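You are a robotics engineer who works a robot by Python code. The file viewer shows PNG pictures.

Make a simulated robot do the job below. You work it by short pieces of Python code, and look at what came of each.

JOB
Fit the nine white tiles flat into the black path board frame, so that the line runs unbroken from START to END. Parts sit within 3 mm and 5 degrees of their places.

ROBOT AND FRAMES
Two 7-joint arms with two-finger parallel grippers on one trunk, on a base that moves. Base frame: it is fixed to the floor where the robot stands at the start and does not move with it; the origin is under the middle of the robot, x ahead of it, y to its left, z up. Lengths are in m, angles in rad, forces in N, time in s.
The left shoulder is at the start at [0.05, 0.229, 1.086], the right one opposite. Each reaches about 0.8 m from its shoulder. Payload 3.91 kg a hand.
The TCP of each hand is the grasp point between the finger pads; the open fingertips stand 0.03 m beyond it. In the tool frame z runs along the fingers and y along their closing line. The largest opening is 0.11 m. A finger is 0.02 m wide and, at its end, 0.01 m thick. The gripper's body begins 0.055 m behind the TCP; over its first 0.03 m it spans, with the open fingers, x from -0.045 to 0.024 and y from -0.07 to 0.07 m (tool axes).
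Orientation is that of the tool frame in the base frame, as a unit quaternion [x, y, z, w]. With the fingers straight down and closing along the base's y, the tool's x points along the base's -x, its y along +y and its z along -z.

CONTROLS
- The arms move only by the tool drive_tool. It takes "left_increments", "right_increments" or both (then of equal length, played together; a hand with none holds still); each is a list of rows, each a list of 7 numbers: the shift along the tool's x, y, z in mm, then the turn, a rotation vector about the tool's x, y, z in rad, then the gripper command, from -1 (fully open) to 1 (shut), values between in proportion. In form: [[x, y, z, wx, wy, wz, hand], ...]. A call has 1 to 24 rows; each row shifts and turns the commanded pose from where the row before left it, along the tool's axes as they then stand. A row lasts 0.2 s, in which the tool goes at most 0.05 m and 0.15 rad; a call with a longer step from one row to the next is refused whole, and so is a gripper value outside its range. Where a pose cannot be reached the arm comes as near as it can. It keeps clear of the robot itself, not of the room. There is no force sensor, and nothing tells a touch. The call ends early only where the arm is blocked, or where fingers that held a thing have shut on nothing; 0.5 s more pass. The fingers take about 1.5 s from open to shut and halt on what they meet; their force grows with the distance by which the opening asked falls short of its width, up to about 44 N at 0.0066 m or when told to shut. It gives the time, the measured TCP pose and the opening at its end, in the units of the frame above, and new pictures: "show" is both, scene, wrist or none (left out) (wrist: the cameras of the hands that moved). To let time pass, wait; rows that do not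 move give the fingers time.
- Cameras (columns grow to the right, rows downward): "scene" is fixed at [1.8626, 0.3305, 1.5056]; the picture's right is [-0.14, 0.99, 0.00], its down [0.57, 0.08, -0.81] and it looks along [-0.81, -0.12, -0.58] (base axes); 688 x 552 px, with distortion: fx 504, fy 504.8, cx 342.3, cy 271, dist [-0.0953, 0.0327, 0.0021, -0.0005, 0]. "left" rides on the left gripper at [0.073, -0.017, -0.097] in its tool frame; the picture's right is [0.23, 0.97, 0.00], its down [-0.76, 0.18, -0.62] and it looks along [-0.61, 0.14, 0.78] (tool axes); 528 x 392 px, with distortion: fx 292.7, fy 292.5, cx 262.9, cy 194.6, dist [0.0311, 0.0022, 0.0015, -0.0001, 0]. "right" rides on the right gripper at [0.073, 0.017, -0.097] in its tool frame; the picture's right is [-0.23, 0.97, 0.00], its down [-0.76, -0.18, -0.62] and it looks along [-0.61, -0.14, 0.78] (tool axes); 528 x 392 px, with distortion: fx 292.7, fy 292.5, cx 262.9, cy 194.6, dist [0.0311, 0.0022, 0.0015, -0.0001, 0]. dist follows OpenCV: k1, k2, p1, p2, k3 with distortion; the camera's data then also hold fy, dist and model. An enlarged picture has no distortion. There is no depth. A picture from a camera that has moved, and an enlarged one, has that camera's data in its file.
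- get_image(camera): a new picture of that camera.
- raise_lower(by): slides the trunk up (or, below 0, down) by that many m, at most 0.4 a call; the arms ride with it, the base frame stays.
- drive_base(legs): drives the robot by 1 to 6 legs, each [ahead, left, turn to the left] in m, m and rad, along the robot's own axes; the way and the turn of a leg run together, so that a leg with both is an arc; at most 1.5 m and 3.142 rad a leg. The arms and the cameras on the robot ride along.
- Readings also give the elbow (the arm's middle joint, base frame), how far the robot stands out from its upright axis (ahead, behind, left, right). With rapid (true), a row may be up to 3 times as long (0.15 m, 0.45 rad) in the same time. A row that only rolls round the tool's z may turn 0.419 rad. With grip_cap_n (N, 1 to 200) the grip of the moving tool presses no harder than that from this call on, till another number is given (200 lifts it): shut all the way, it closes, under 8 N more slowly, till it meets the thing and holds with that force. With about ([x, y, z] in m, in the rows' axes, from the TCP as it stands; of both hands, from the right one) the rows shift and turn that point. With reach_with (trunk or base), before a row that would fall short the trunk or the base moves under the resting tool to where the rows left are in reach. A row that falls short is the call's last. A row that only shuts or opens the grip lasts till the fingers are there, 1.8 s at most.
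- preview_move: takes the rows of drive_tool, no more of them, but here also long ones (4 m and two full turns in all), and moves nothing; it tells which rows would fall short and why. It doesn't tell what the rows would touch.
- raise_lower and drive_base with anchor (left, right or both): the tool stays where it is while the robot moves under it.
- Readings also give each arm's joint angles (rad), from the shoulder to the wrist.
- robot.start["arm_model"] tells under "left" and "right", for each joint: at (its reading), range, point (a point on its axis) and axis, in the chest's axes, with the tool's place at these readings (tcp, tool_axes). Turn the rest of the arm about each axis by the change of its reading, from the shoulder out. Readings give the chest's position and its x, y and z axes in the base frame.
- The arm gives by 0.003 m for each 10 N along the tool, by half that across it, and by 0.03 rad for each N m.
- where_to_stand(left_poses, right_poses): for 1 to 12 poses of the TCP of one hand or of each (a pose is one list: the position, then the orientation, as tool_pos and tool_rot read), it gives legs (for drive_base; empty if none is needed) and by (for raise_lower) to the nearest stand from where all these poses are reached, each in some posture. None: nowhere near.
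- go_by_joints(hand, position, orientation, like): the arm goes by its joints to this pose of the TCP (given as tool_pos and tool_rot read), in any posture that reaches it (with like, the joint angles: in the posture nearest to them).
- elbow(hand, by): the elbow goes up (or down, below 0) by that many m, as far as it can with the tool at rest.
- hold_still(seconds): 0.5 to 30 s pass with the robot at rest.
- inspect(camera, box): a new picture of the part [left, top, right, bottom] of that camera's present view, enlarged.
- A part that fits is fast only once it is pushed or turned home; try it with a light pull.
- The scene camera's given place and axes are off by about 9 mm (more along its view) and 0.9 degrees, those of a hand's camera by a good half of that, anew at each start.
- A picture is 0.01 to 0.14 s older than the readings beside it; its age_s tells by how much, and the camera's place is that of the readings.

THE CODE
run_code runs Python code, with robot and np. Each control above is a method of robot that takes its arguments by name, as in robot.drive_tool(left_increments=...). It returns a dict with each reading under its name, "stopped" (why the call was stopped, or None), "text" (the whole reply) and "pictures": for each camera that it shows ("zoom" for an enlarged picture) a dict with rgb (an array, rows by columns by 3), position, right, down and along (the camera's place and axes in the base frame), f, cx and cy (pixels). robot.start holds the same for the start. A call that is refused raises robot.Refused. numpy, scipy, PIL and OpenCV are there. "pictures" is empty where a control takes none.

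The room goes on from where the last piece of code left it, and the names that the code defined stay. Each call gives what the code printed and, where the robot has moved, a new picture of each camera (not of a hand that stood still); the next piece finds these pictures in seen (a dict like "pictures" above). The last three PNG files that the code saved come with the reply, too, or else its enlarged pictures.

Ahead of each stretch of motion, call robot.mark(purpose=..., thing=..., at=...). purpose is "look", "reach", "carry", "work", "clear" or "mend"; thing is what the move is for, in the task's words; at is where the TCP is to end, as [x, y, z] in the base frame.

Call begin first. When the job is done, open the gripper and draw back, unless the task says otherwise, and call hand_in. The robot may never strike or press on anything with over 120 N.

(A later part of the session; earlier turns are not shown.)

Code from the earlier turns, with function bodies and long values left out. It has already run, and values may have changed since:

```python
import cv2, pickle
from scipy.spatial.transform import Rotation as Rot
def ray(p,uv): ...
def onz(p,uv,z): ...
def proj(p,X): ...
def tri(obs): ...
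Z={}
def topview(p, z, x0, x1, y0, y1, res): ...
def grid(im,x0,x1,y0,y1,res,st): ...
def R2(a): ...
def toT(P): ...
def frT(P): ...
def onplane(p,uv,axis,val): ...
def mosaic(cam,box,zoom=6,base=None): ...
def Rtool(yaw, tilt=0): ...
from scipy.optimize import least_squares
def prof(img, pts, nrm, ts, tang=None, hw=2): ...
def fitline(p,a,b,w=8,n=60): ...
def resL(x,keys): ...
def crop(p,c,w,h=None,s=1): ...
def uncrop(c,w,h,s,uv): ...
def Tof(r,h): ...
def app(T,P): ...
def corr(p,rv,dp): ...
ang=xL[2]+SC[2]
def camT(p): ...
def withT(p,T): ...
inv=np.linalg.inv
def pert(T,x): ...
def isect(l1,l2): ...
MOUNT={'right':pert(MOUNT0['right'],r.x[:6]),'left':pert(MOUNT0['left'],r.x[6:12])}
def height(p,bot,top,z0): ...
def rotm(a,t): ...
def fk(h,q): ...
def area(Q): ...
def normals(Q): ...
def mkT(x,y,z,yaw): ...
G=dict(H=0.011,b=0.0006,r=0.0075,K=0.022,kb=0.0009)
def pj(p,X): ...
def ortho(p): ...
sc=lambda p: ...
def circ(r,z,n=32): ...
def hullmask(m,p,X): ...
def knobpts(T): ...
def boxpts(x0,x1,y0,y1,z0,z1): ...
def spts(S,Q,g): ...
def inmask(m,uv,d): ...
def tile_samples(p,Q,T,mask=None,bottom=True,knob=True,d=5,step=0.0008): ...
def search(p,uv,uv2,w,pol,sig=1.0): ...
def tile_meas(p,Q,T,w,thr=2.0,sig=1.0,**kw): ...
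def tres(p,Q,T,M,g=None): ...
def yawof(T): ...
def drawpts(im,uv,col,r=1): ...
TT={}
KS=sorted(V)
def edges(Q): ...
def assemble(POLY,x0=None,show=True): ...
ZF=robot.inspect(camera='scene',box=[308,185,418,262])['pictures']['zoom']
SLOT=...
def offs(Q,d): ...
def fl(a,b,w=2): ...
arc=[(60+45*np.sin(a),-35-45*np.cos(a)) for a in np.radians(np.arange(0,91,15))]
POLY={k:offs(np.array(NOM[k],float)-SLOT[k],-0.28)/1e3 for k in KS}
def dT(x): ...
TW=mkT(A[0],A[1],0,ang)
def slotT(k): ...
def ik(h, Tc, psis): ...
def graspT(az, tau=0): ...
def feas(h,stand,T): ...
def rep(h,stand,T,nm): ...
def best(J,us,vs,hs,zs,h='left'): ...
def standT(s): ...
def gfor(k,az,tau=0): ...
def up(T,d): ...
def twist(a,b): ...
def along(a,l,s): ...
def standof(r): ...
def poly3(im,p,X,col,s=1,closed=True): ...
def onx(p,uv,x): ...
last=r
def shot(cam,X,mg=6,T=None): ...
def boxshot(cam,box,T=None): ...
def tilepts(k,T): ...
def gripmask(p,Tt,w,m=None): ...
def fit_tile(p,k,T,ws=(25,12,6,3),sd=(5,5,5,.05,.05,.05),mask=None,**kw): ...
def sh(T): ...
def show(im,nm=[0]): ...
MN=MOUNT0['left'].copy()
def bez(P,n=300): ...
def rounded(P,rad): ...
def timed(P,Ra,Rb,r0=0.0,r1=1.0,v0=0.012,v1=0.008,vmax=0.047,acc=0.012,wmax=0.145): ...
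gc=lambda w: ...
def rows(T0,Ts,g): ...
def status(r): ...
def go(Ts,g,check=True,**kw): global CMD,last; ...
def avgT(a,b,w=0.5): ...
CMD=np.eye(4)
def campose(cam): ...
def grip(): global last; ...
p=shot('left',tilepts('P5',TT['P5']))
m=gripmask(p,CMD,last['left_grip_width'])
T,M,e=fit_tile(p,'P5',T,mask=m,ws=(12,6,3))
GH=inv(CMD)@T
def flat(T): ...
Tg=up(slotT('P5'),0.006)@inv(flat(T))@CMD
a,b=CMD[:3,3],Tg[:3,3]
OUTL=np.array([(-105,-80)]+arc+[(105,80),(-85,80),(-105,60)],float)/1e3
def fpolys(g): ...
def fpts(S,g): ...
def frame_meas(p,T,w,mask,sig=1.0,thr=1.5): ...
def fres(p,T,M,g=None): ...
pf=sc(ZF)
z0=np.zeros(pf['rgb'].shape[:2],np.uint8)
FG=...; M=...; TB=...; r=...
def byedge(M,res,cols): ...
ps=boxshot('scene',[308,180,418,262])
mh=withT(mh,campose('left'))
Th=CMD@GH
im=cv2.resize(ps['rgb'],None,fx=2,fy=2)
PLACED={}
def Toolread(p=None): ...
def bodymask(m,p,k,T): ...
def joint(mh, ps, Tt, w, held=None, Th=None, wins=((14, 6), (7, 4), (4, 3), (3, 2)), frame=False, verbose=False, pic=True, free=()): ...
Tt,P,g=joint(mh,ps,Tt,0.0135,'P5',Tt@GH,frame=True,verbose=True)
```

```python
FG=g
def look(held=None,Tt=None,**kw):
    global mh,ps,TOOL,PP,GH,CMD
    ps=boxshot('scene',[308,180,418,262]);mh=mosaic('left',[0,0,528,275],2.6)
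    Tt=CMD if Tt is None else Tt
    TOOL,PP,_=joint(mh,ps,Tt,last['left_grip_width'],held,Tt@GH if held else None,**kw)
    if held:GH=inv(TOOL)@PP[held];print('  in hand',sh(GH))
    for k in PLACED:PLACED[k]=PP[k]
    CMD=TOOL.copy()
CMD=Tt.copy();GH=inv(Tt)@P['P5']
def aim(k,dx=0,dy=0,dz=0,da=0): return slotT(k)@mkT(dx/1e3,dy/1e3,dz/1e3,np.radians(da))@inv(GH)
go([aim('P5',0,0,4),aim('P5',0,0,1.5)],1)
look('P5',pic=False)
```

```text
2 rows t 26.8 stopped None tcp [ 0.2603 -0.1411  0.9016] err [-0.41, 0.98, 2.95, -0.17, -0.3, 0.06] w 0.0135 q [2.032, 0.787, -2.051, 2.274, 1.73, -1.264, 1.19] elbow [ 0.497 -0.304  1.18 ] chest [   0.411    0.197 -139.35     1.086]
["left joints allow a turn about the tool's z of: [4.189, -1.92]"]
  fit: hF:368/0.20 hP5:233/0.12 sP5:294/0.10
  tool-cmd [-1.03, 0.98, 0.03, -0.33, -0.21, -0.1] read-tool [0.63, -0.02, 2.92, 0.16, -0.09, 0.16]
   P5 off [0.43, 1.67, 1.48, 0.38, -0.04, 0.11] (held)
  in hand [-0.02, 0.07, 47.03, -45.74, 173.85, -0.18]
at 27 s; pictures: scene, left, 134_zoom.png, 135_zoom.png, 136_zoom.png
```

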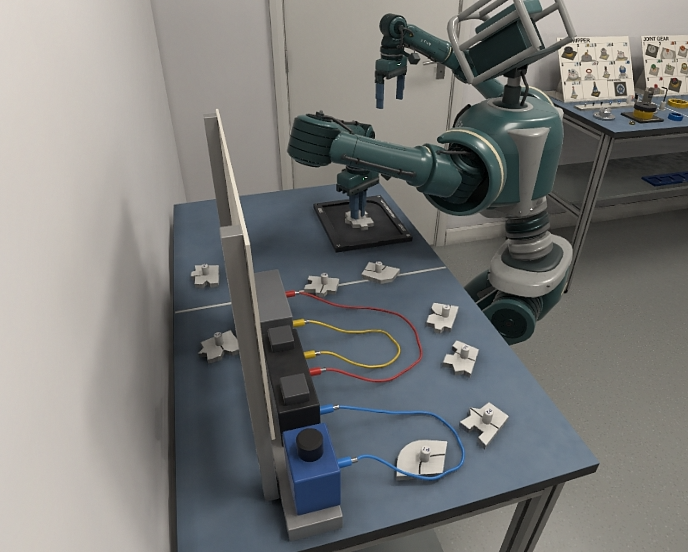

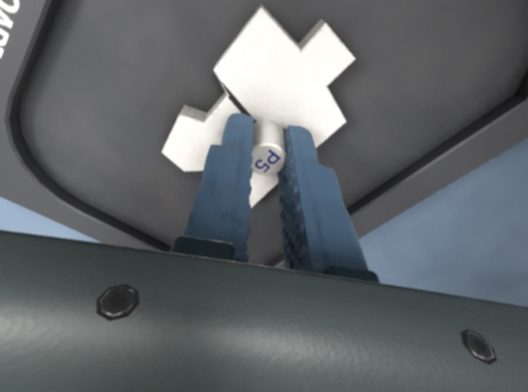

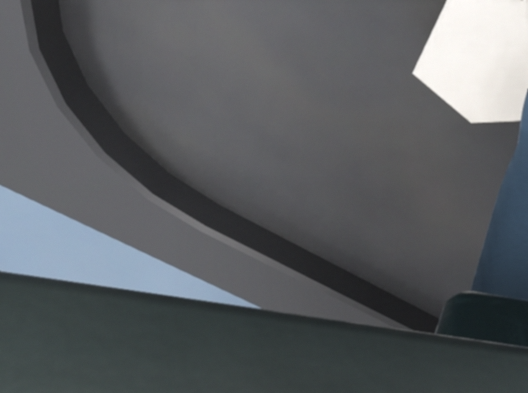

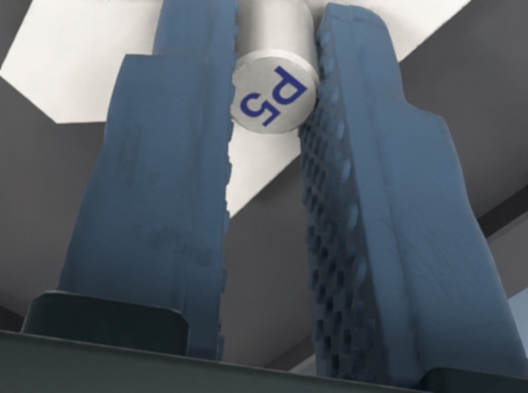

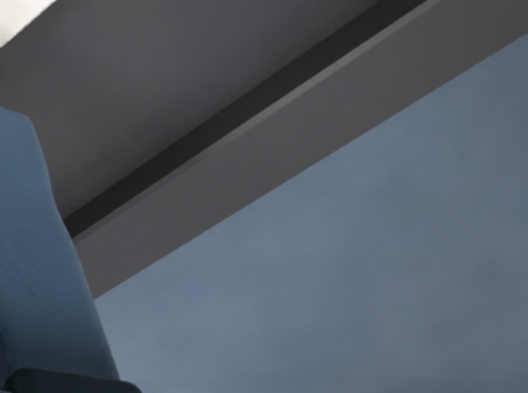

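```python
LOG=[]
def jac(r):
    T,Pj,Ax=fk('left',np.array(r['left_joint angles']));Tc=standT(standof(r));R=Tc[:3,:3]
    return np.vstack([R@np.cross(Ax,T[:3,3]-Pj).T,R@Ax.T])
def tw(a,b): return np.r_[b[:3,3]-a[:3,3],Rot.from_matrix(b[:3,:3]@a[:3,:3].T).as_rotvec()]
def step(Ts,held,g=1,**kw):
    r0=last;T0=CMD.copy();go(Ts,g);Tc=CMD.copy();look(held,**kw)
    J=jac(last);dq=np.array(last['left_joint angles'])-r0['left_joint angles'];Jp=np.linalg.pinv(J)
    dqa=dq+Jp@(tw(T0,TOOL)-J@dq)
    wr=lambda T:T[:3,3]-0.19*T[:3,2]
    print('  dq read',(dq*1e3).round(0),'act',(dqa*1e3).round(1),'err',(Jp@tw(Tc,TOOL)*1e3).round(1),'wrist err',((wr(TOOL)-wr(Tc))@TB[:3,:3]*1e3).round(2))
    LOG.append((r0,last,T0,Tc,TOOL.copy()))
def blank(): show(np.zeros((8,8,3),np.uint8))
step([aim('P5',0,0,0.7)],'P5',pic=False);blank()
```

```text
1 rows t 27.3 stopped None tcp [ 0.2607 -0.1412  0.9027] err [-0.06, 1.25, 1.03, 0.2, -0.0, -0.1] w 0.0135 q [2.028, 0.787, -2.047, 2.274, 1.737, -1.262, 1.187] elbow [ 0.497 -0.304  1.18 ] chest [   0.411    0.197 -139.35     1.086]
["left joints allow a turn about the tool's z of: [4.189, -1.92]"]
  fit: hF:361/0.18 hP5:233/0.11 sP5:295/0.08
  tool-cmd [0.16, -0.08, -0.68, 0.09, 0.16, -0.08] read-tool [-0.23, 1.33, 1.71, 0.12, -0.16, -0.02]
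   P5 off [-0.16, -0.27, 1.36, -0.13, 0.08, 0.08] (held)
  in hand [-0.03, 0.07, 47.05, -45.74, 173.83, -0.21]
  dq read [-4.  0.  4.  0.  7.  2. -3.] act [-3.6  1.9  3.4 -0.3  7.5  1.2 -3.7] err [ 0.7  0.6  1.5 -1.4  5.4 -1.4 -1.6] wrist err [0.23 0.36 0.67]
at 27 s; pictures: scene, v7.png
```

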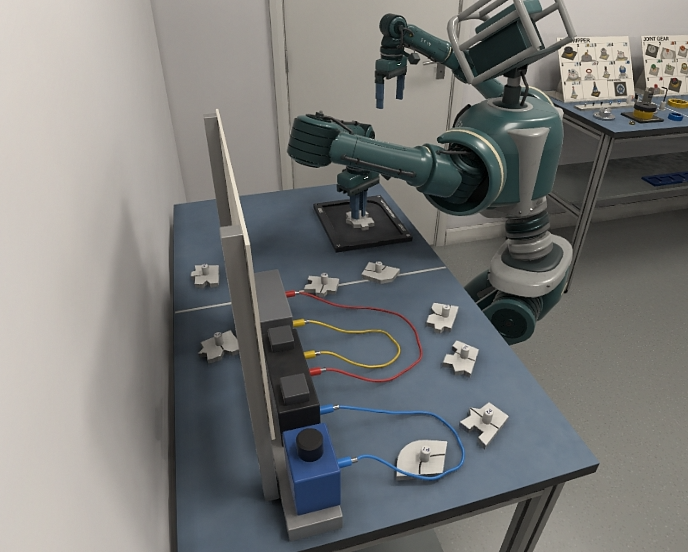

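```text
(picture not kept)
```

```python
def shift(dx,dy,dz,da=0,k=None):
    T=CMD.copy()
    if da:T[:3,:3]=Rot.from_euler('z',da,degrees=True).as_matrix()@T[:3,:3];c=(CMD@GH)[:3,3];T[:3,3]=c+Rot.from_euler('z',da,degrees=True).apply(T[:3,3]-c)
    T[:3,3]+=TB[:3,:3]@np.array([dx,dy,dz])/1e3;return T
step([shift(0.1,0.15,-1.6)],'P5',pic=False);blank()
```

```text
1 rows t 27.7 stopped None tcp [ 0.2607 -0.1411  0.9025] err [-0.04, 1.11, 0.31, 0.02, -0.21, -0.02] w 0.0135 q [2.028, 0.787, -2.047, 2.274, 1.733, -1.262, 1.189] elbow [ 0.497 -0.304  1.18 ] chest [   0.412    0.196 -139.342    1.086]
["left joints allow a turn about the tool's z of: [4.189, -1.92]"]
  fit: hF:364/0.19 hP5:233/0.11 sP5:291/0.10
  tool-cmd [0.22, -0.3, -1.43, -0.05, -0.15, -0.01] read-tool [-0.25, 1.41, 1.74, 0.07, -0.06, -0.01]
   P5 off [-0.01, -0.39, 1.2, -0.05, -0.01, 0.09] (held)
  in hand [-0.02, 0.07, 47.05, -45.74, 173.85, -0.15]
  dq read [ 0.  0.  0.  0. -4.  0.  2.] act [-0.3 -0.5  0.2  2.  -3.7  0.6  3.7] err [ 3.6  0.   2.2  2.4  1.4 -1.7  2.7] wrist err [-0.38 -0.75  1.44]
at 28 s; pictures: scene, v8.png
```

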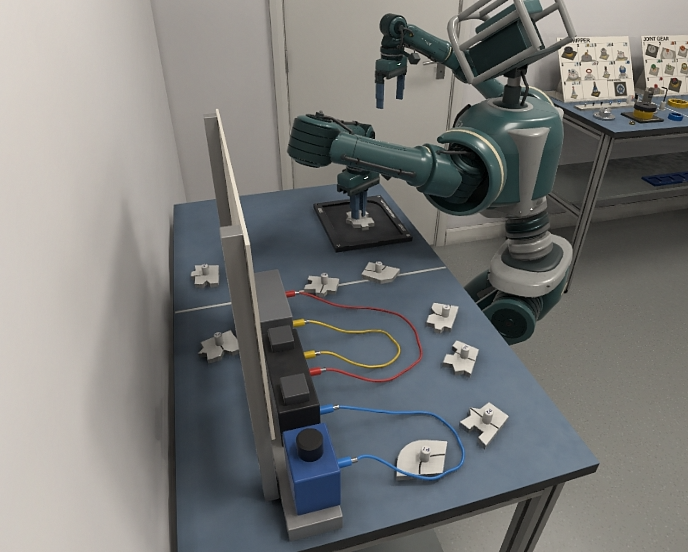

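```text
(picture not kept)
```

```python
ZR=1.15
def slotT(k): return TB@mkT(SLOT[k][0]/1e3,SLOT[k][1]/1e3,ZR/1e3,0)
step([shift(0,0.4,1.3)],'P5',pic=False);blank()
for k in KS:
    p=sc(Z[k]);T=TT[k].copy();o=p['position'];T[:3,3]+=(o-T[:3,3])*(ZR/1e3)/(o[2]-T[2,3]);TT[k]=T;print(k,sh(inv(TW)@T))
```

```text
1 rows t 28.2 stopped None tcp [ 0.2606 -0.142   0.902 ] err [-0.6, 1.85, 3.54, 0.07, -0.06, 0.15] w 0.0135 q [2.028, 0.789, -2.047, 2.272, 1.735, -1.262, 1.185] elbow [ 0.497 -0.304  1.18 ] chest [   0.412    0.196 -139.35     1.086]
["left joints allow a turn about the tool's z of: [4.189, -1.92]"]
  fit: hF:363/0.18 hP5:233/0.11 sP5:303/0.09
  tool-cmd [-0.57, 0.04, 1.3, 0.01, 0.03, 0.03] read-tool [-0.03, 1.8, 2.24, 0.06, -0.1, 0.11]
   P5 off [0.44, 0.31, 0.05, -0.04, 0.01, 0.07] (held)
  in hand [-0.03, 0.06, 47.05, -45.73, 173.84, -0.2]
  dq read [ 0.  2.  0. -2.  2.  0. -4.] act [-0.4  0.1 -0.3 -3.2  1.1 -0.4 -4.1] err [-3.3 -1.4 -1.8 -2.4 -3.   2.1 -1.3] wrist err [ 0.56  0.39 -1.3 ]
P1 [643.67, -530.58, 851.15, 0.0, 0.0, -71.48]
P2 [942.53, -134.68, 851.15, 0.0, 0.0, -64.48]
P3 [499.76, -165.53, 851.15, -0.0, -0.0, -134.44]
P4 [683.26, -86.84, 851.15, 0.0, 0.0, -37.85]
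P5 [356.15, -389.91, 851.15, 0.0, 0.0, 125.32]
P6 [402.41, -543.16, 851.15, 0.0, 0.0, 174.73]
P7 [978.94, -257.3, 851.15, -0.0, -0.0, -111.6]
P8 [799.92, -103.38, 851.15, 0.0, 0.0, 129.76]
P9 [509.97, -293.53, 851.15, 0.0, 0.0, 65.14]
at 28 s; pictures: scene, v9.png
```

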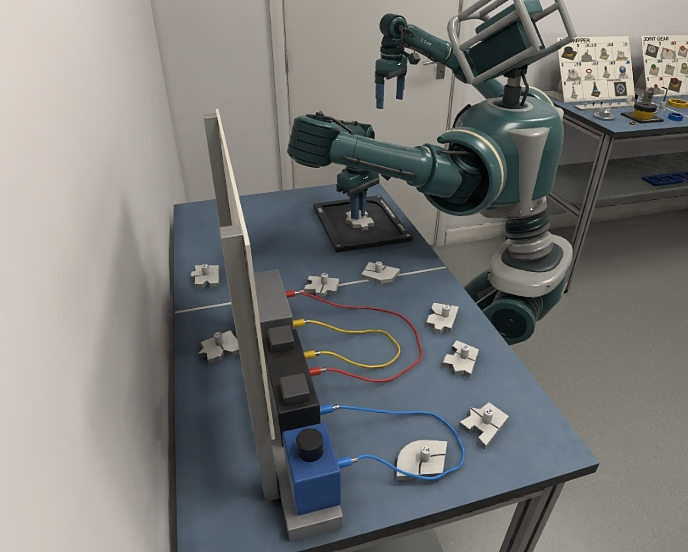

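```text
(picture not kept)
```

```python
def release(k,w=0.03):
    global last
    robot.mark(purpose='clear',thing='white tile '+k,at=up(CMD,0.035)[:3,3].tolist())
    PLACED[k]=mkT(PP[k][0,3],PP[k][1,3],slotT(k)[2,3],yawof(PP[k]))
    last=robot.drive_tool(left_increments=[[0,0,0,0,0,0,gc(w)]]);status(last)
def graspT(az,tau=0,hz=0.0125,d=0.022):
    R=Rtool(az+np.pi,-tau).as_matrix();T=np.eye(4);T[:3,:3]=R;T[:3,3]=np.array([0,0,0.011+hz])-R[:,2]*d;return T
def gfor(k,az,tau=0): return graspT(ang+np.radians(az)-yawof(TT[k]),np.radians(tau),0.0118)
def seetile(k,T=None,ws=(25,12,6,3),pic=True):
    p=shot('left',tilepts(k,TT[k]),12);m=gripmask(p,CMD,last['left_grip_width'])
    T,M,e=fit_tile(p,k,TT[k] if T is None else T,mask=m,ws=ws);print(' ',k,'res',round(e,2),'table',sh(inv(TW)@T),'in tool',sh(inv(CMD)@T))
    if pic:im=p['rgb'].copy();drawpts(im,pj(p,app(T,spts(M[0],POLY[k],G))),(255,0,0));show(im)
    return T
def reach(k,az,via=(),**kw):
    Tg=TT[k]@gfor(k,az);robot.mark(purpose='reach',thing='white tile '+k,at=Tg[:3,3].tolist())
    a,b=CMD[:3,3],Tg[:3,3];hz=a[2]+0.055
    go(timed(rounded([a,np.r_[a[:2],hz]]+list(via)+[np.r_[b[:2],hz],b],0.038),CMD[:3,:3],Tg[:3,:3],0.05,0.92),gc(0.032),**kw)
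release('P5',0.032)
reach('P6',65)
T=seetile('P6')
show(boxshot('scene',[160,180,320,310])['rgb'])
```

```text
t 28.8 stopped None tcp [ 0.2607 -0.1414  0.8997] err [0.32, 1.29, 4.54, 0.06, -0.1, 0.11] w 0.0324 q [2.026, 0.787, -2.049, 2.272, 1.731, -1.26, 1.187] elbow [ 0.497 -0.306  1.176] chest [   0.412    0.196 -139.35     1.086]
["left joints allow a turn about the tool's z of: [4.189, -1.92]"]
14 rows t 32.1 stopped None tcp [ 0.4017 -0.5432  0.8928] err [-0.39, -0.65, 3.15, 0.32, -0.0, 0.02] w 0.0324 q [1.881, 1.124, -2.103, 1.056, 1.817, -1.421, 0.3] elbow [ 0.59  -0.309  1.125] chest [   0.41     0.197 -139.35     1.087]
["left joints allow a turn about the tool's z of: [3.316, -2.618]"]
  P6 res 0.11 table [404.16, -544.47, 851.73, -0.06, 0.34, 174.72] in tool [-0.45, 2.13, 44.22, -103.56, 147.12, -0.33]
at 32 s; pictures: scene, left, v10.png, v11.png
```

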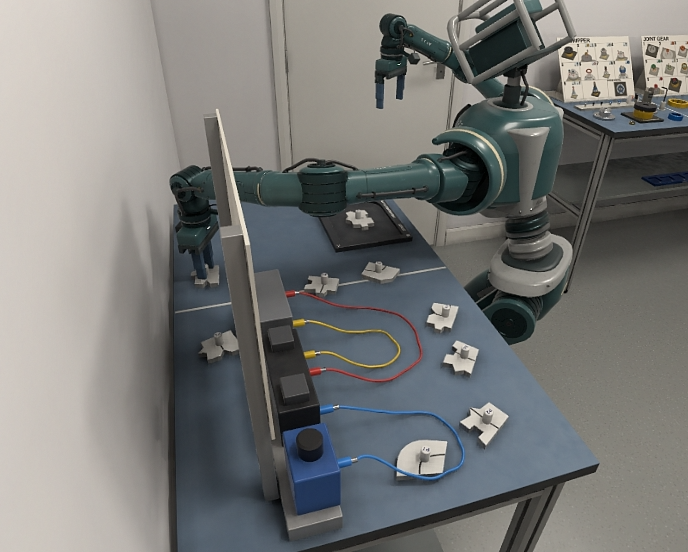

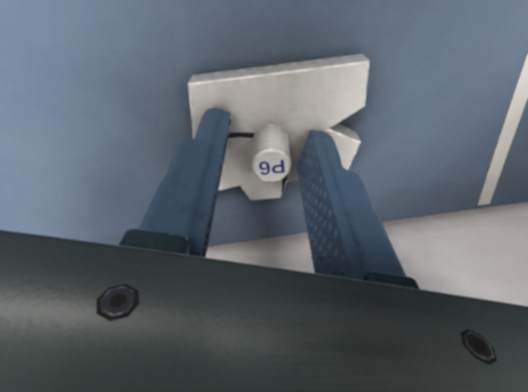

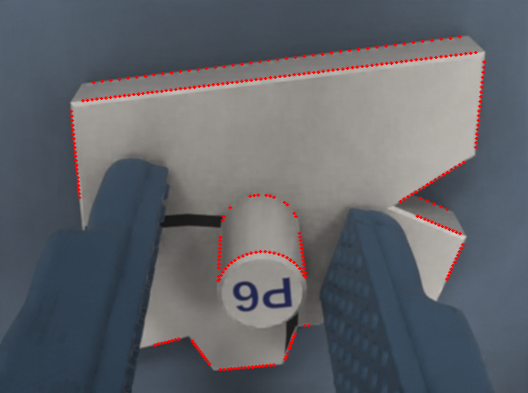

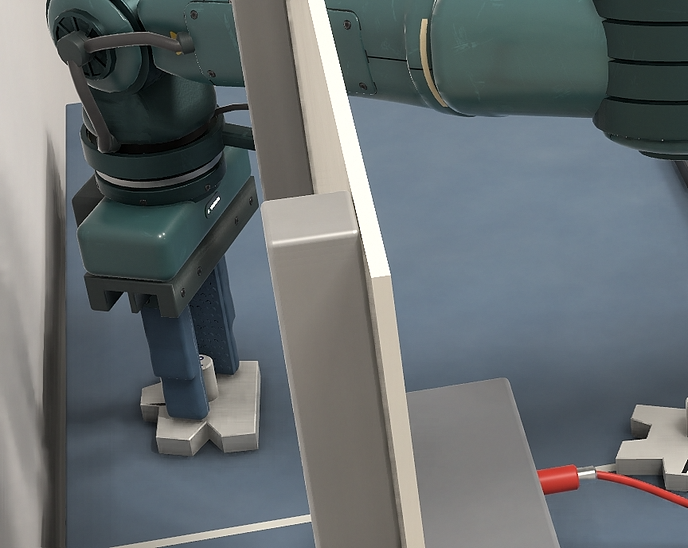

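```python
def pick(k,T):
    global CMD,GH
    Gh=inv(CMD)@T;CMD=TT[k]@inv(Gh)
    grip();Gh[1,3]=0
    T=seetile(k,CMD@Gh,ws=(12,6,3),pic=False);GH=inv(CMD)@T
def carry(k,dx=0,dy=0,dz=15,via=(),pre=(),r0=0.05,**kw):
    Tg=aim(k,dx,dy,dz);robot.mark(purpose='carry',thing='white tile '+k,at=aim(k)[:3,3].tolist())
    a,b=CMD[:3,3],Tg[:3,3];hz=aim(k,0,0,62)[2,3];a1=pre[-1] if len(pre) else a
    go(timed(rounded([a]+list(pre)+[np.r_[a1[:2],hz]]+[np.r_[v[:2],hz] for v in via]+[np.r_[b[:2],hz],b],[0.008]*len(pre)+[0.04]+[0.15]*len(via)+[0.04]),CMD[:3,:3],Tg[:3,:3],r0,0.92),1,**kw)
pick('P6',T)
carry('P6')
look('P6')
```

```text
t 32.8 stopped None tcp [ 0.4023 -0.5446  0.893 ] err [-1.68, 2.52, 2.37, 0.2, -0.2, 0.03] w 0.0134 q [1.88, 1.122, -2.103, 1.051, 1.819, -1.421, 0.297] elbow [ 0.588 -0.312  1.122] chest [   0.41     0.197 -139.35     1.087]
["left joints allow a turn about the tool's z of: [3.316, -2.618]"]
  P6 res 0.07 table [401.01, -541.39, 851.14, 0.14, -0.07, 174.91] in tool [0.56, 0.11, 44.24, -103.29, 147.24, -0.19]
15 rows t 36.2 stopped None tcp [ 0.2628 -0.0821  0.9136] err [1.44, 2.45, 2.79, 0.23, -0.26, 0.16] w 0.0134 q [2.1, 0.628, -2.025, 2.363, 1.791, -1.19, 2.108] elbow [ 0.456 -0.286  1.21 ] chest [   0.409    0.196 -139.347    1.086]
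["left joints allow a turn about the tool's z of: [5.061, -1.222]"]
  fit: hF:457/0.14 hP5:8/0.55 hP6:214/0.09 sP5:270/0.09 sP6:245/0.17
  tool-cmd [1.86, 1.31, 1.13, 0.1, -0.2, 0.03] read-tool [-0.41, 1.14, 1.66, 0.13, -0.06, 0.13]
   P5 off [0.52, 0.26, -0.0, 0.0, -0.0, 0.03] 
   P6 off [-1.71, -1.18, 13.88, -0.06, -0.14, -0.1] (held)
  in hand [0.54, 0.09, 44.23, -103.46, 147.29, 0.07]
at 36 s; pictures: scene, left, v12.png
```

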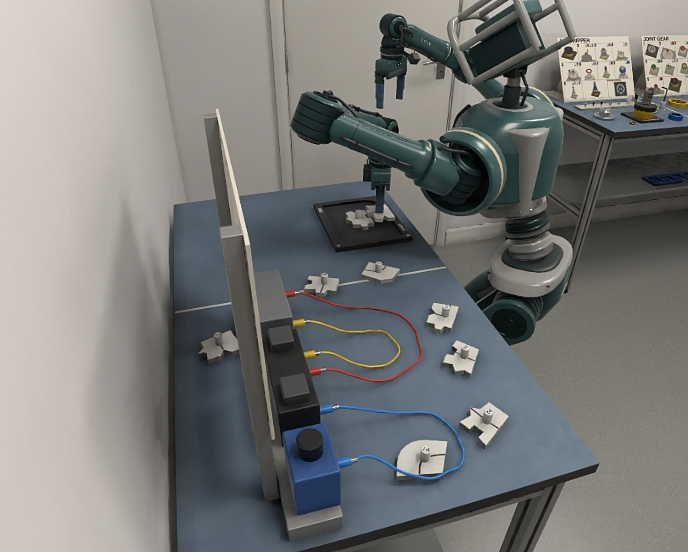

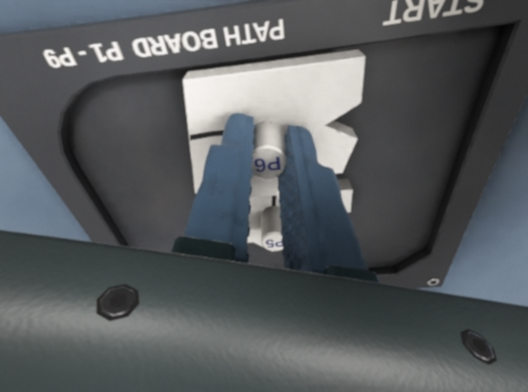

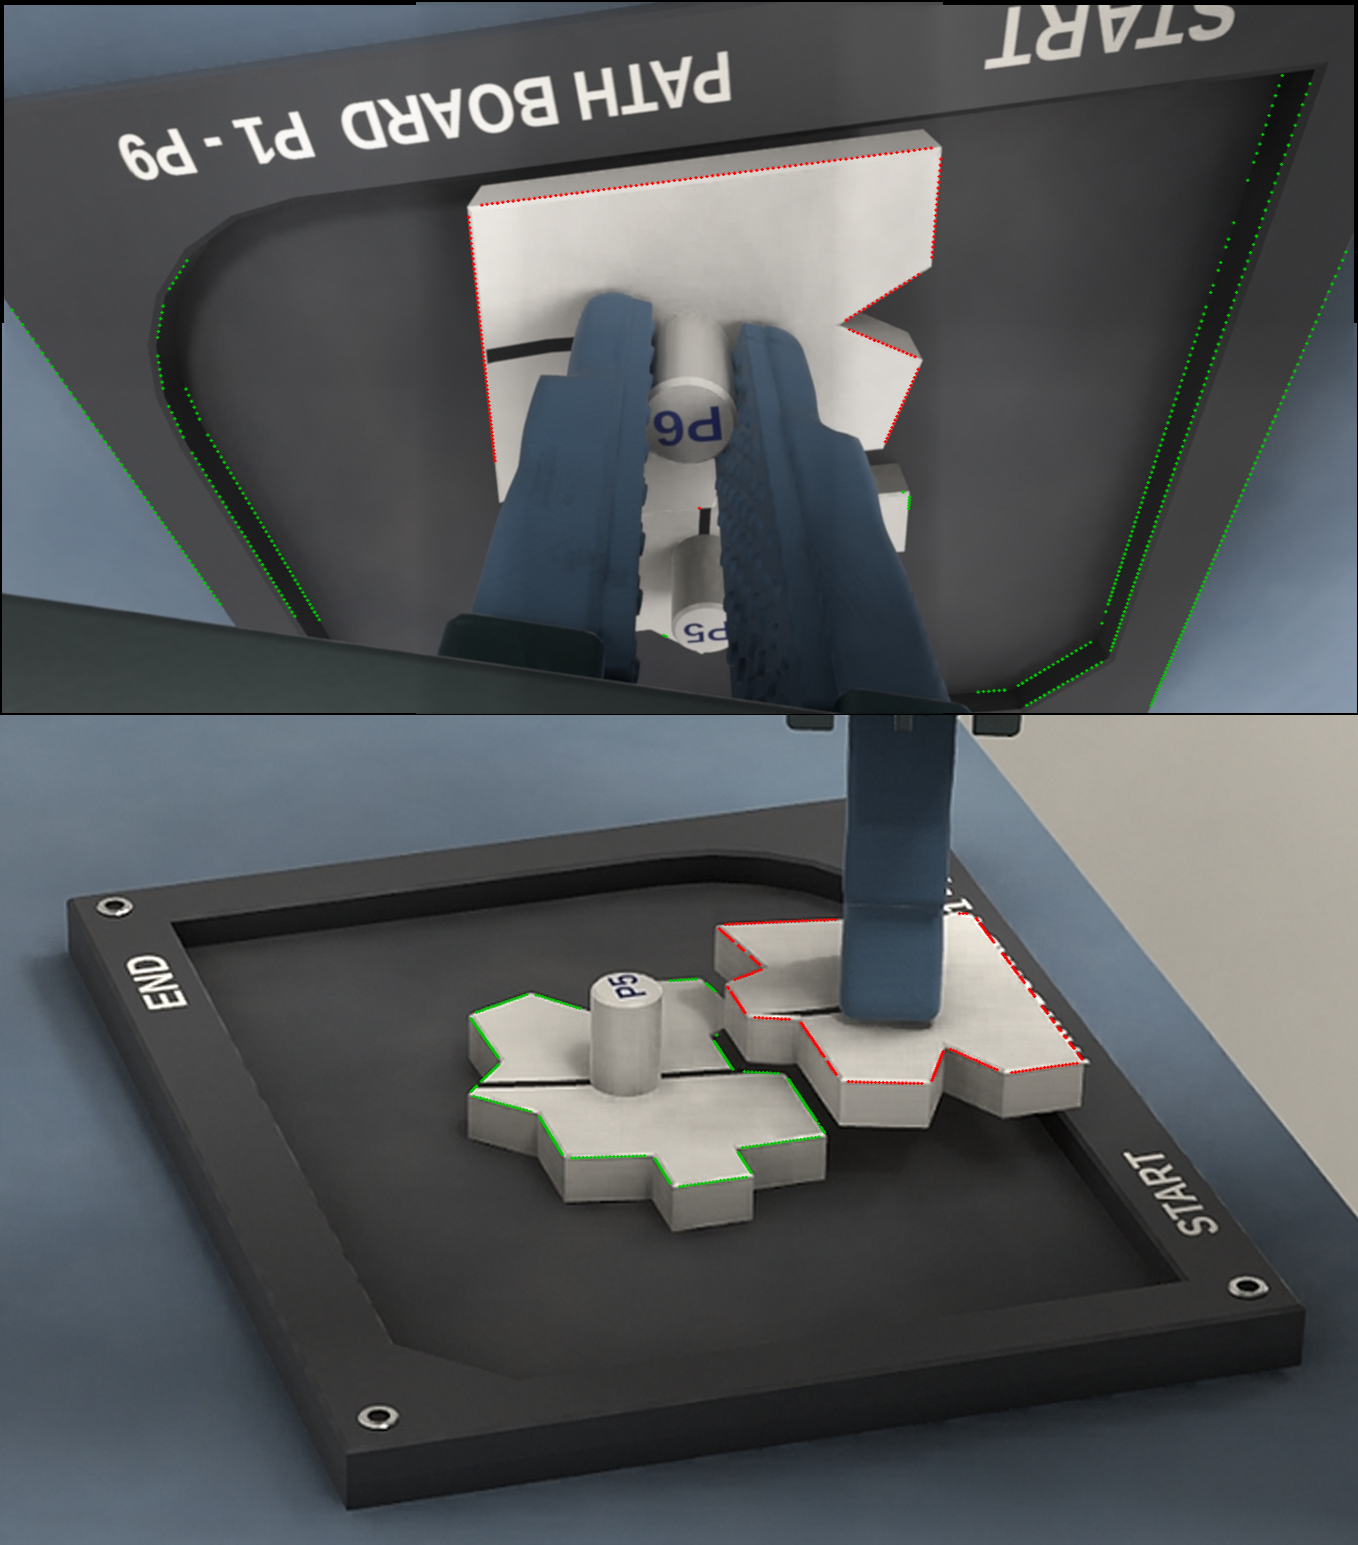

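```python
def off(k): return np.array(sh(inv(slotT(k))@PP[k]))
o=off('P6')
step([shift(0.3-o[0],0.1-o[1],11.8-o[2])],'P6',pic=False);blank()
```

```text
1 rows t 36.7 stopped None tcp [ 0.2614 -0.0848  0.9107] err [-1.51, 2.21, 2.48, 0.13, -0.05, 0.22] w 0.0134 q [2.093, 0.63, -2.03, 2.356, 1.784, -1.189, 2.098] elbow [ 0.46  -0.288  1.208] chest [   0.409    0.196 -139.35     1.086]
["left joints allow a turn about the tool's z of: [5.061, -1.222]"]
  fit: hF:450/0.16 hP5:24/0.28 hP6:213/0.11 sP5:205/0.11 sP6:273/0.15
  tool-cmd [-0.97, 0.92, 0.07, 0.02, 0.0, 0.09] read-tool [-0.54, 1.29, 2.4, 0.11, -0.06, 0.12]
   P5 off [0.55, 0.34, -0.0, 0.0, -0.0, 0.04] 
   P6 off [-0.22, 1.34, 11.74, 0.03, -0.07, -0.16] (held)
  in hand [0.52, 0.09, 44.22, 103.41, -147.31, 0.14]
  dq read [ -7.   2.  -5.  -7.  -7.   1. -10.] act [-6.6  2.7 -5.3 -7.1 -7.7  1.  -9.7] err [ 0.4  5.3 -1.8  0.8 -1.1 -0.9 -5.8] wrist err [-0.58  1.26 -0.08]
at 37 s; pictures: scene, left, v13.png
```

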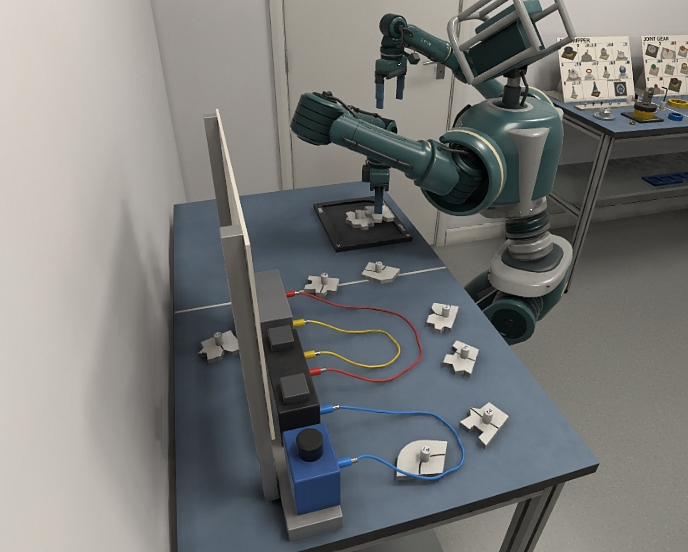

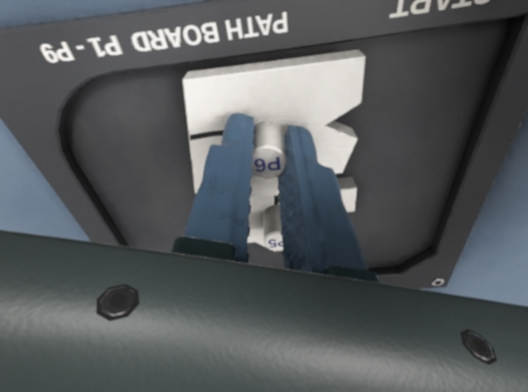

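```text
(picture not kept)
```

```python
def insert(k,dx,dy,da=0,zend=-0.1,**kw):
    o=off(k);zs=[z for z in(11.2,9,6,2.5) if z<o[2]-0.2]+[zend]
    step([shift(dx-o[0],dy-o[1],z-o[2],da-o[5]) for z in zs],k,**kw)
insert('P6',0.25,0.05)
```

```text
5 rows t 38.1 stopped None tcp [ 0.261  -0.0838  0.8991] err [-0.84, 1.41, 2.16, 0.11, -0.06, 0.2] w 0.0134 q [2.065, 0.616, -2.049, 2.356, 1.742, -1.169, 2.121] elbow [ 0.451 -0.29   1.202] chest [   0.409    0.196 -139.35     1.086]
["left joints allow a turn about the tool's z of: [5.061, -0.873]"]
  fit: hF:359/0.12 hP5:19/0.23 hP6:212/0.09 sP5:198/0.09 sP6:187/0.08
  tool-cmd [-0.01, -0.14, -0.08, -0.03, -0.01, 0.16] read-tool [-0.83, 1.56, 2.24, 0.14, -0.05, 0.04]
   P5 off [0.58, 0.35, -0.0, 0.0, -0.0, 0.04] 
   P6 off [0.37, 0.03, -0.03, 0.09, -0.04, -0.2] (held)
  in hand [0.52, 0.09, 44.22, -103.47, 147.28, -0.19]
  dq read [-28. -14. -19.   0. -42.  20.  23.] act [-27.4 -15.1 -19.1  -0.5 -42.2  18.6  21.9] err [-0.1 -0.9  0.5 -0.7  0.7 -0.6 -2.7] wrist err [ 0.23 -0.12  0.08]
at 38 s; pictures: scene, left, v14.png
```

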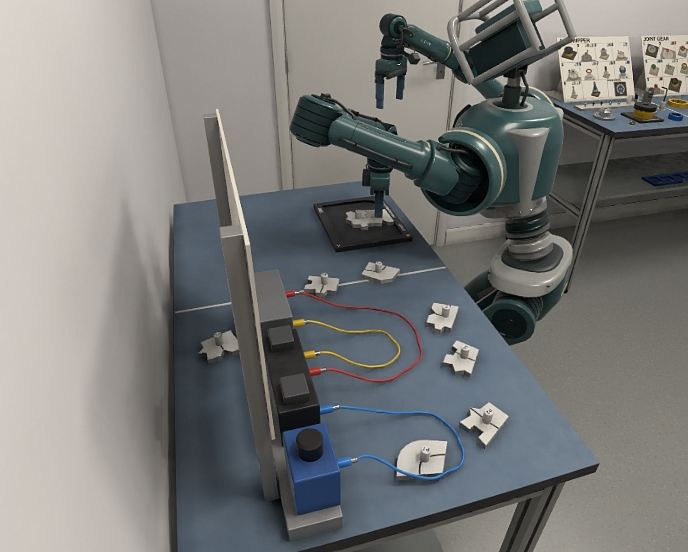

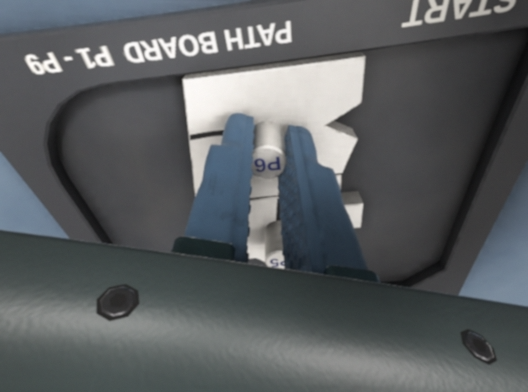

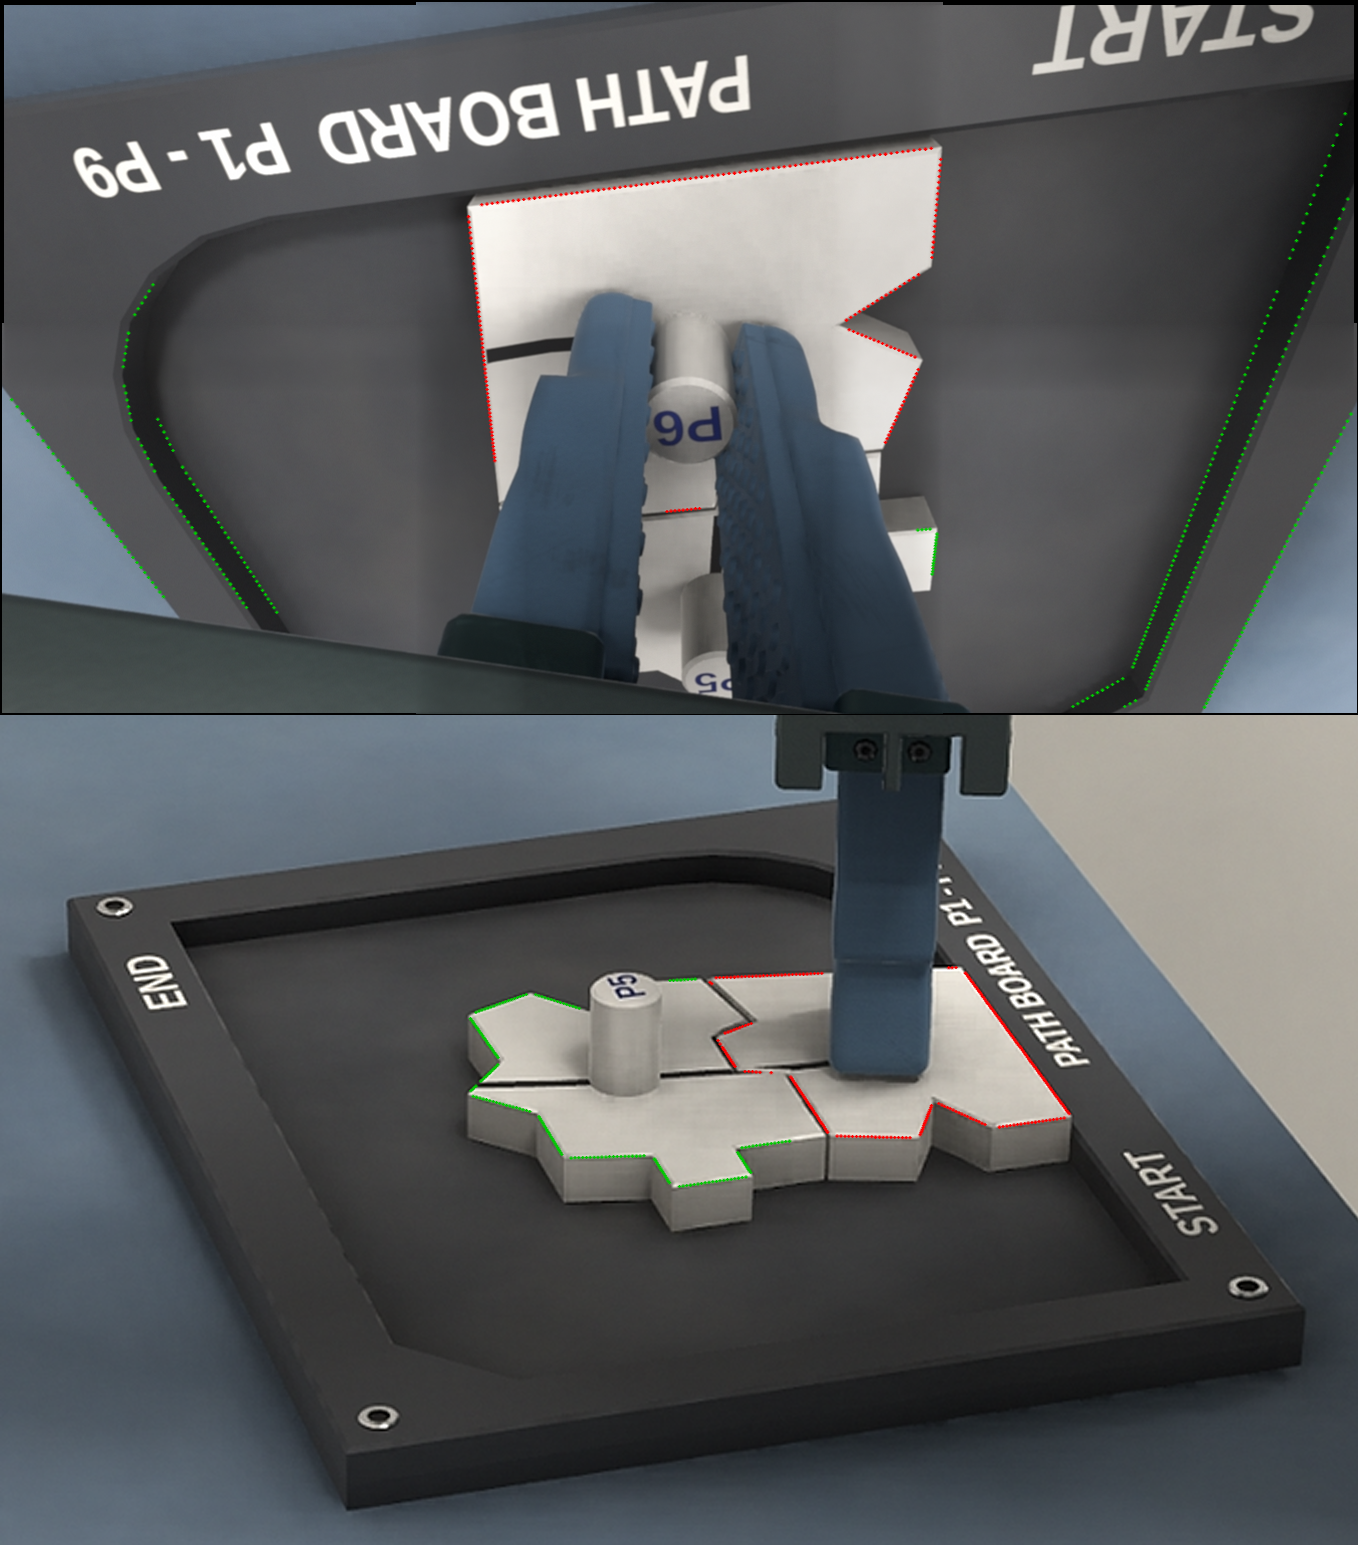

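```python
def boxsurf(x0,x1,y0,y1,z0,z1,st=0.006):
    ax=[np.linspace(a,b,max(2,int(abs(b-a)/st)+1)) for a,b in((x0,x1),(y0,y1),(z0,z1))];P=np.array(np.meshgrid(*ax)).reshape(3,-1).T
    return P[sum((P[:,i]==ax[i][0])|(P[:,i]==ax[i][-1]) for i in range(3))>0]
def gparts(w): return {'fing':np.vstack([boxsurf(-.01,.01,s*w/2,s*(w/2+t),z0,z1) for s in(-1,1) for t,z0,z1 in((.01,0,.03),(.015,-.055,0))]),'rail':boxsurf(-.024,.024,-.056,.056,-.078,-.055),'body':boxsurf(-.026,.026,-.06,.06,-.115,-.078),'box':boxsurf(-.045,-.024,-.018,.018,-.098,-.055),
 'wrist':np.vstack([circ(0.04,z,16) for z in np.arange(-.23,-.11,.01)]),'cam':boxsurf(.06,.103,-.038,0,-.13,-.088)}
GP=gparts(0.032)
ENV={'post':(0.595,0.619,-0.495,-0.474,0.85,1.28),'panel':(0.574,1.0,-0.476,-0.47,1.005,1.28),'rail':(0.53,1.042,-0.473,-0.40,0.85,0.876),'boxes':(0.545,1.035,-0.465,-0.395,0.85,0.99),'wall':(-1,2,-1,-0.633,0,2),'table':(0,1.06,-0.62,0,0.8,0.85)}
def bdist(P,b):
    lo=np.array(b[::2]);hi=np.array(b[1::2]);d=np.maximum(lo-P,P-hi);return np.linalg.norm(np.maximum(d,0),axis=1)+np.minimum(d.max(1),0)
def clear(T,psi=None,stand=None,held=None):
    out={};Tt=inv(TW)@T
    parts={k:(app(Tt,P),0) for k,P in GP.items()}
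    if held:
        Q=POLY[held];e=np.vstack([np.linspace(a,b,8) for a,b in edges(Q)]);parts['tile']=(app(Tt@GH,np.vstack([np.c_[e,np.full(len(e),z)] for z in(0,0.011)])),0)
    q=None
    if psi is not None:
        Ts=standT(standof(last) if stand is None else stand);s=ik('left',inv(Ts)@T,np.radians([float(psi)]))
        if s is None:return {'reach':-1},None
        q=s[0][0];E=toT(app(Ts,s[1]))[0];W=app(Tt,[0,0,-.19])[0]
        parts['fore']=(np.linspace(W,E,30),np.linspace(.038,.046,30))
    for k,(P,r) in parts.items():
        for e,b in ENV.items():
            if e=='table' and k in('fing','tile'):continue
            out[k+'-'+e]=float((bdist(P,b)-r).min())
    return out,q
def worst(c,n=4): return ' '.join(f'{k}:{v*1e3:.0f}' for k,v in sorted(c.items(),key=lambda a:a[1])[:n])
def g1f(az,tau): return graspT(ang+np.radians(az)-yawof(TT['P1']),np.radians(tau),0.0155,0.023)
for tau in(50,55,60,65,70):
    for az in(4,8,12,16):
        c,q=clear(TT['P1']@g1f(az,tau),110);print(tau,az,worst(c,5),None if q is None else q.round(2))
```

```text
50 4 rail-post:-1 fore-panel:-1 cam-post:-1 fing-post:6 body-boxes:10 [ 1.81  1.3  -2.17  1.12  1.14 -1.86 -0.86]
50 8 fore-panel:-3 cam-post:1 rail-post:1 fing-post:8 fore-boxes:13 [ 1.75  1.27 -2.11  1.04  1.17 -1.88 -0.85]
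50 12 fore-panel:-4 cam-post:2 rail-post:4 fing-post:9 fore-boxes:13 [ 1.69  1.23 -2.06  0.96  1.19 -1.91 -0.84]
50 16 fore-panel:-5 cam-post:4 rail-post:8 fing-post:10 wrist-wall:11 [ 1.64  1.2  -2.01  0.87  1.21 -1.93 -0.84]
55 4 cam-post:-0 rail-post:4 fore-boxes:5 fing-post:6 fore-panel:6 [ 1.69  1.27 -2.07  1.1   1.07 -1.91 -0.86]
55 8 cam-post:2 fore-panel:5 fore-boxes:5 rail-post:7 fing-post:8 [ 1.64  1.23 -2.02  1.01  1.1  -1.93 -0.86]
55 12 fore-panel:4 cam-post:5 fore-boxes:5 fing-post:9 rail-post:10 [ 1.6   1.2  -1.98  0.92  1.12 -1.95 -0.85]
55 16 fore-panel:4 fore-boxes:5 wrist-wall:7 cam-post:8 body-wall:9 [ 1.56  1.16 -1.94  0.81  1.13 -1.97 -0.86]
60 4 fore-boxes:-2 cam-post:1 fing-post:6 rail-post:10 body-boxes:11 [ 1.59  1.24 -1.98  1.06  1.   -1.95 -0.87]
60 8 fore-boxes:-1 cam-post:4 fing-post:8 rail-post:12 fore-panel:12 [ 1.55  1.2  -1.94  0.97  1.02 -1.97 -0.87]
60 12 fore-boxes:-1 cam-post:8 fing-post:9 fore-panel:12 rail-post:15 [ 1.51  1.16 -1.91  0.87  1.04 -1.99 -0.87]
60 16 fore-boxes:-1 wrist-wall:4 body-wall:8 fing-post:10 cam-post:12 [ 1.48  1.11 -1.87  0.75  1.06 -2.   -0.89]
65 4 fore-boxes:-9 fing-post:6 cam-post:11 body-boxes:11 rail-boxes:14 [ 1.5   1.2  -1.91  1.03  0.93 -2.   -0.88]
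65 8 fore-boxes:-8 fing-post:8 cam-post:14 rail-post:17 body-boxes:17 [ 1.47  1.16 -1.88  0.93  0.95 -2.01 -0.88]
65 12 fore-boxes:-7 fing-post:9 body-wall:15 wrist-wall:16 cam-post:18 [ 1.44  1.12 -1.85  0.81  0.97 -2.03 -0.9 ]
65 16 fore-boxes:-6 wrist-wall:1 body-wall:7 fing-post:10 fore-wall:11 [ 1.41  1.06 -1.82  0.68  0.98 -2.03 -0.92]
70 4 fore-boxes:-17 fing-post:6 rail-rail:9 body-boxes:12 box-table:12 [ 1.42  1.17 -1.85  0.99  0.85 -2.04 -0.89]
70 8 fore-boxes:-15 fing-post:8 box-table:12 rail-rail:15 body-rail:17 [ 1.39  1.12 -1.82  0.88  0.87 -2.05 -0.91]
70 12 fore-boxes:-13 fing-post:9 box-table:12 wrist-wall:14 body-wall:15 [ 1.37  1.07 -1.8   0.75  0.88 -2.06 -0.93]
70 16 fore-boxes:-10 wrist-wall:-2 body-wall:7 fore-wall:9 fing-post:11 [ 1.34  1.01 -1.77  0.59  0.89 -2.05 -0.96]
at 38 s; pictures: none, as the robot has not moved
```

```python
from scipy.interpolate import PchipInterpolator
def P1T(u,v,dz,az,tau):
    return TW@mkT(u,v,0.85115+dz,0)@graspT(np.radians(az),np.radians(tau),0.016,0.022)
u1,v1=toT(TT['P1'][:3,3])[0,:2]
GP=gparts(0.028);GH6=GH.copy();GH=inv(P1T(u1,v1,0,10,65))@TT['P1']
KO=np.array([[u1,v1,0,10,65],[u1-0.008,v1-0.014,0.008,6,65],[0.60,-0.556,0.015,-2,65],[0.55,-0.558,0.025,-18,65],[0.48,-0.535,0.045,-42,65],[0.42,-0.46,0.065,-70,65]])
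def keypath(K,n):
    s=np.linspace(0,len(K)-1,n);return PchipInterpolator(np.arange(len(K)),K)(s)
for stand in[(0.255,0.18,-135,1.086),(0.225,0.19,-140,1.086)]:
    print(stand,toT(app(standT(stand),[0.05,0.229,0])).round(3),'leg',(R2(np.radians(stand[2])).T@(np.array([0.04,-0.045])-stand[:2])).round(3))
    for k in keypath(KO,11):
        T=P1T(*k);c,q=clear(T,100,stand,'P1');c2,q2=clear(T,135,stand)
        print(k.round(3)[:4],worst(c,4),q.round(2),q2.round(2)[[2,5]])
GH=GH6
```

```text
(0.255, 0.18, -135, 1.086) [[ 0.382 -0.017  1.086]] leg [0.311 0.007]
[ 0.644 -0.531  0.    10.   ] fore-boxes:6 tile-post:9 fing-post:10 tile-rail:15 [ 1.05  1.34 -1.31  0.92  0.65 -1.9  -1.08] [-2.69 -1.68]
[ 6.410e-01 -5.380e-01  4.000e-03  8.417e+00] fore-boxes:10 tile-post:15 body-wall:16 fing-post:17 [ 1.1   1.33 -1.35  0.92  0.64 -1.88 -1.1 ] [-2.69 -1.67]
[ 0.636 -0.545  0.008  6.   ] fore-boxes:13 body-wall:15 tile-post:20 rail-wall:22 [ 1.13  1.34 -1.38  0.94  0.63 -1.87 -1.12] [-2.72 -1.65]
[ 0.621 -0.551  0.011  2.667] body-wall:15 fore-boxes:20 rail-wall:21 tile-post:23 [ 1.17  1.34 -1.43  0.99  0.62 -1.87 -1.12] [-2.76 -1.64]
[ 0.6   -0.556  0.015 -2.   ] body-wall:20 rail-wall:23 tile-post:26 fore-boxes:28 [ 1.21  1.35 -1.47  1.09  0.62 -1.87 -1.12] [-2.82 -1.63]
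[ 0.577 -0.557  0.019 -8.933] body-wall:29 rail-wall:30 tile-post:30 tile-wall:32 [ 1.25  1.39 -1.5   1.24  0.6  -1.87 -1.12] [-2.94 -1.6 ]
[  0.55   -0.558   0.025 -18.   ] tile-wall:32 tile-post:37 rail-wall:40 rail-boxes:40 [ 1.3   1.43 -1.56  1.41  0.56 -1.85 -1.13] [-3.05 -1.56]
[  0.516  -0.551   0.034 -29.169] tile-wall:39 tile-rail:46 tile-post:51 box-table:54 [ 1.46  1.49 -1.71  1.62  0.52 -1.82 -1.15] [ 3.1  -1.51]
[  0.48   -0.535   0.045 -42.   ] tile-rail:51 tile-wall:53 tile-boxes:62 box-table:65 [ 2.65  1.55 -2.9   1.85  0.47 -1.77 -1.19] [ 2.95 -1.46]
[ 4.4900e-01 -5.0600e-01  5.5000e-02 -5.5481e+01] tile-rail:58 tile-boxes:65 box-table:75 fing-rail:78 [-2.07  1.47  1.81  2.1   0.4  -1.7  -1.24] [ 2.78 -1.41]
[ 4.2e-01 -4.6e-01  6.5e-02 -7.0e+01] tile-rail:76 tile-boxes:80 box-table:85 rail-boxes:94 [-1.88  1.33  1.62  2.36  0.32 -1.59 -1.31] [ 2.56 -1.36]
(0.225, 0.19, -140, 1.086) [[ 0.334 -0.018  1.086]] leg [0.293 0.061]
[ 0.644 -0.531  0.    10.   ] tile-post:9 fing-post:10 tile-rail:15 cam-post:15 [ 0.5   1.43 -0.74  0.85  0.61 -1.8  -1.15] [-2.83 -1.61]
[ 6.410e-01 -5.380e-01  4.000e-03  8.417e+00] tile-post:15 body-wall:16 fing-post:17 cam-post:20 [ 0.58  1.44 -0.82  0.85  0.6  -1.79 -1.17] [-2.83 -1.59]
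[ 0.636 -0.545  0.008  6.   ] body-wall:15 tile-post:20 rail-wall:22 fing-post:22 [ 0.59  1.44 -0.83  0.88  0.59 -1.78 -1.18] [-2.89 -1.58]
[ 0.621 -0.551  0.011  2.667] body-wall:15 rail-wall:21 tile-post:23 fing-post:28 [ 0.6   1.46 -0.85  0.94  0.59 -1.78 -1.18] [-2.98 -1.56]
[ 0.6   -0.556  0.015 -2.   ] body-wall:20 rail-wall:23 tile-post:26 fing-post:33 [ 0.53  1.48 -0.78  1.06  0.58 -1.79 -1.18] [-3.1  -1.55]
[ 0.577 -0.557  0.019 -8.933] body-wall:29 rail-wall:30 tile-post:30 tile-wall:32 [ 0.03  1.51 -0.28  1.22  0.56 -1.79 -1.17] [ 2.99 -1.53]
[  0.55   -0.558   0.025 -18.   ] tile-wall:32 tile-post:37 rail-wall:40 rail-boxes:40 [-0.92  1.51  0.66  1.41  0.52 -1.76 -1.18] [ 2.82 -1.49]
[  0.516  -0.551   0.034 -29.169] tile-wall:39 tile-rail:46 tile-post:51 box-table:54 [-1.49  1.45  1.24  1.63  0.48 -1.73 -1.2 ] [ 2.66 -1.44]
[  0.48   -0.535   0.045 -42.   ] tile-rail:51 tile-wall:53 tile-boxes:62 box-table:65 [-1.68  1.37  1.42  1.86  0.43 -1.67 -1.25] [ 2.5  -1.39]
[ 4.4900e-01 -5.0600e-01  5.5000e-02 -5.5481e+01] tile-rail:58 tile-boxes:65 box-table:75 fing-rail:78 [-1.72  1.24  1.46  2.11  0.36 -1.58 -1.3 ] [ 2.31 -1.32]
[ 4.2e-01 -4.6e-01  6.5e-02 -7.0e+01] tile-rail:76 tile-boxes:80 box-table:85 rail-boxes:94 [-1.72  1.07  1.45  2.37  0.29 -1.43 -1.38] [ 2.1  -1.24]
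at 38 s; pictures: none, as the robot has not moved
```

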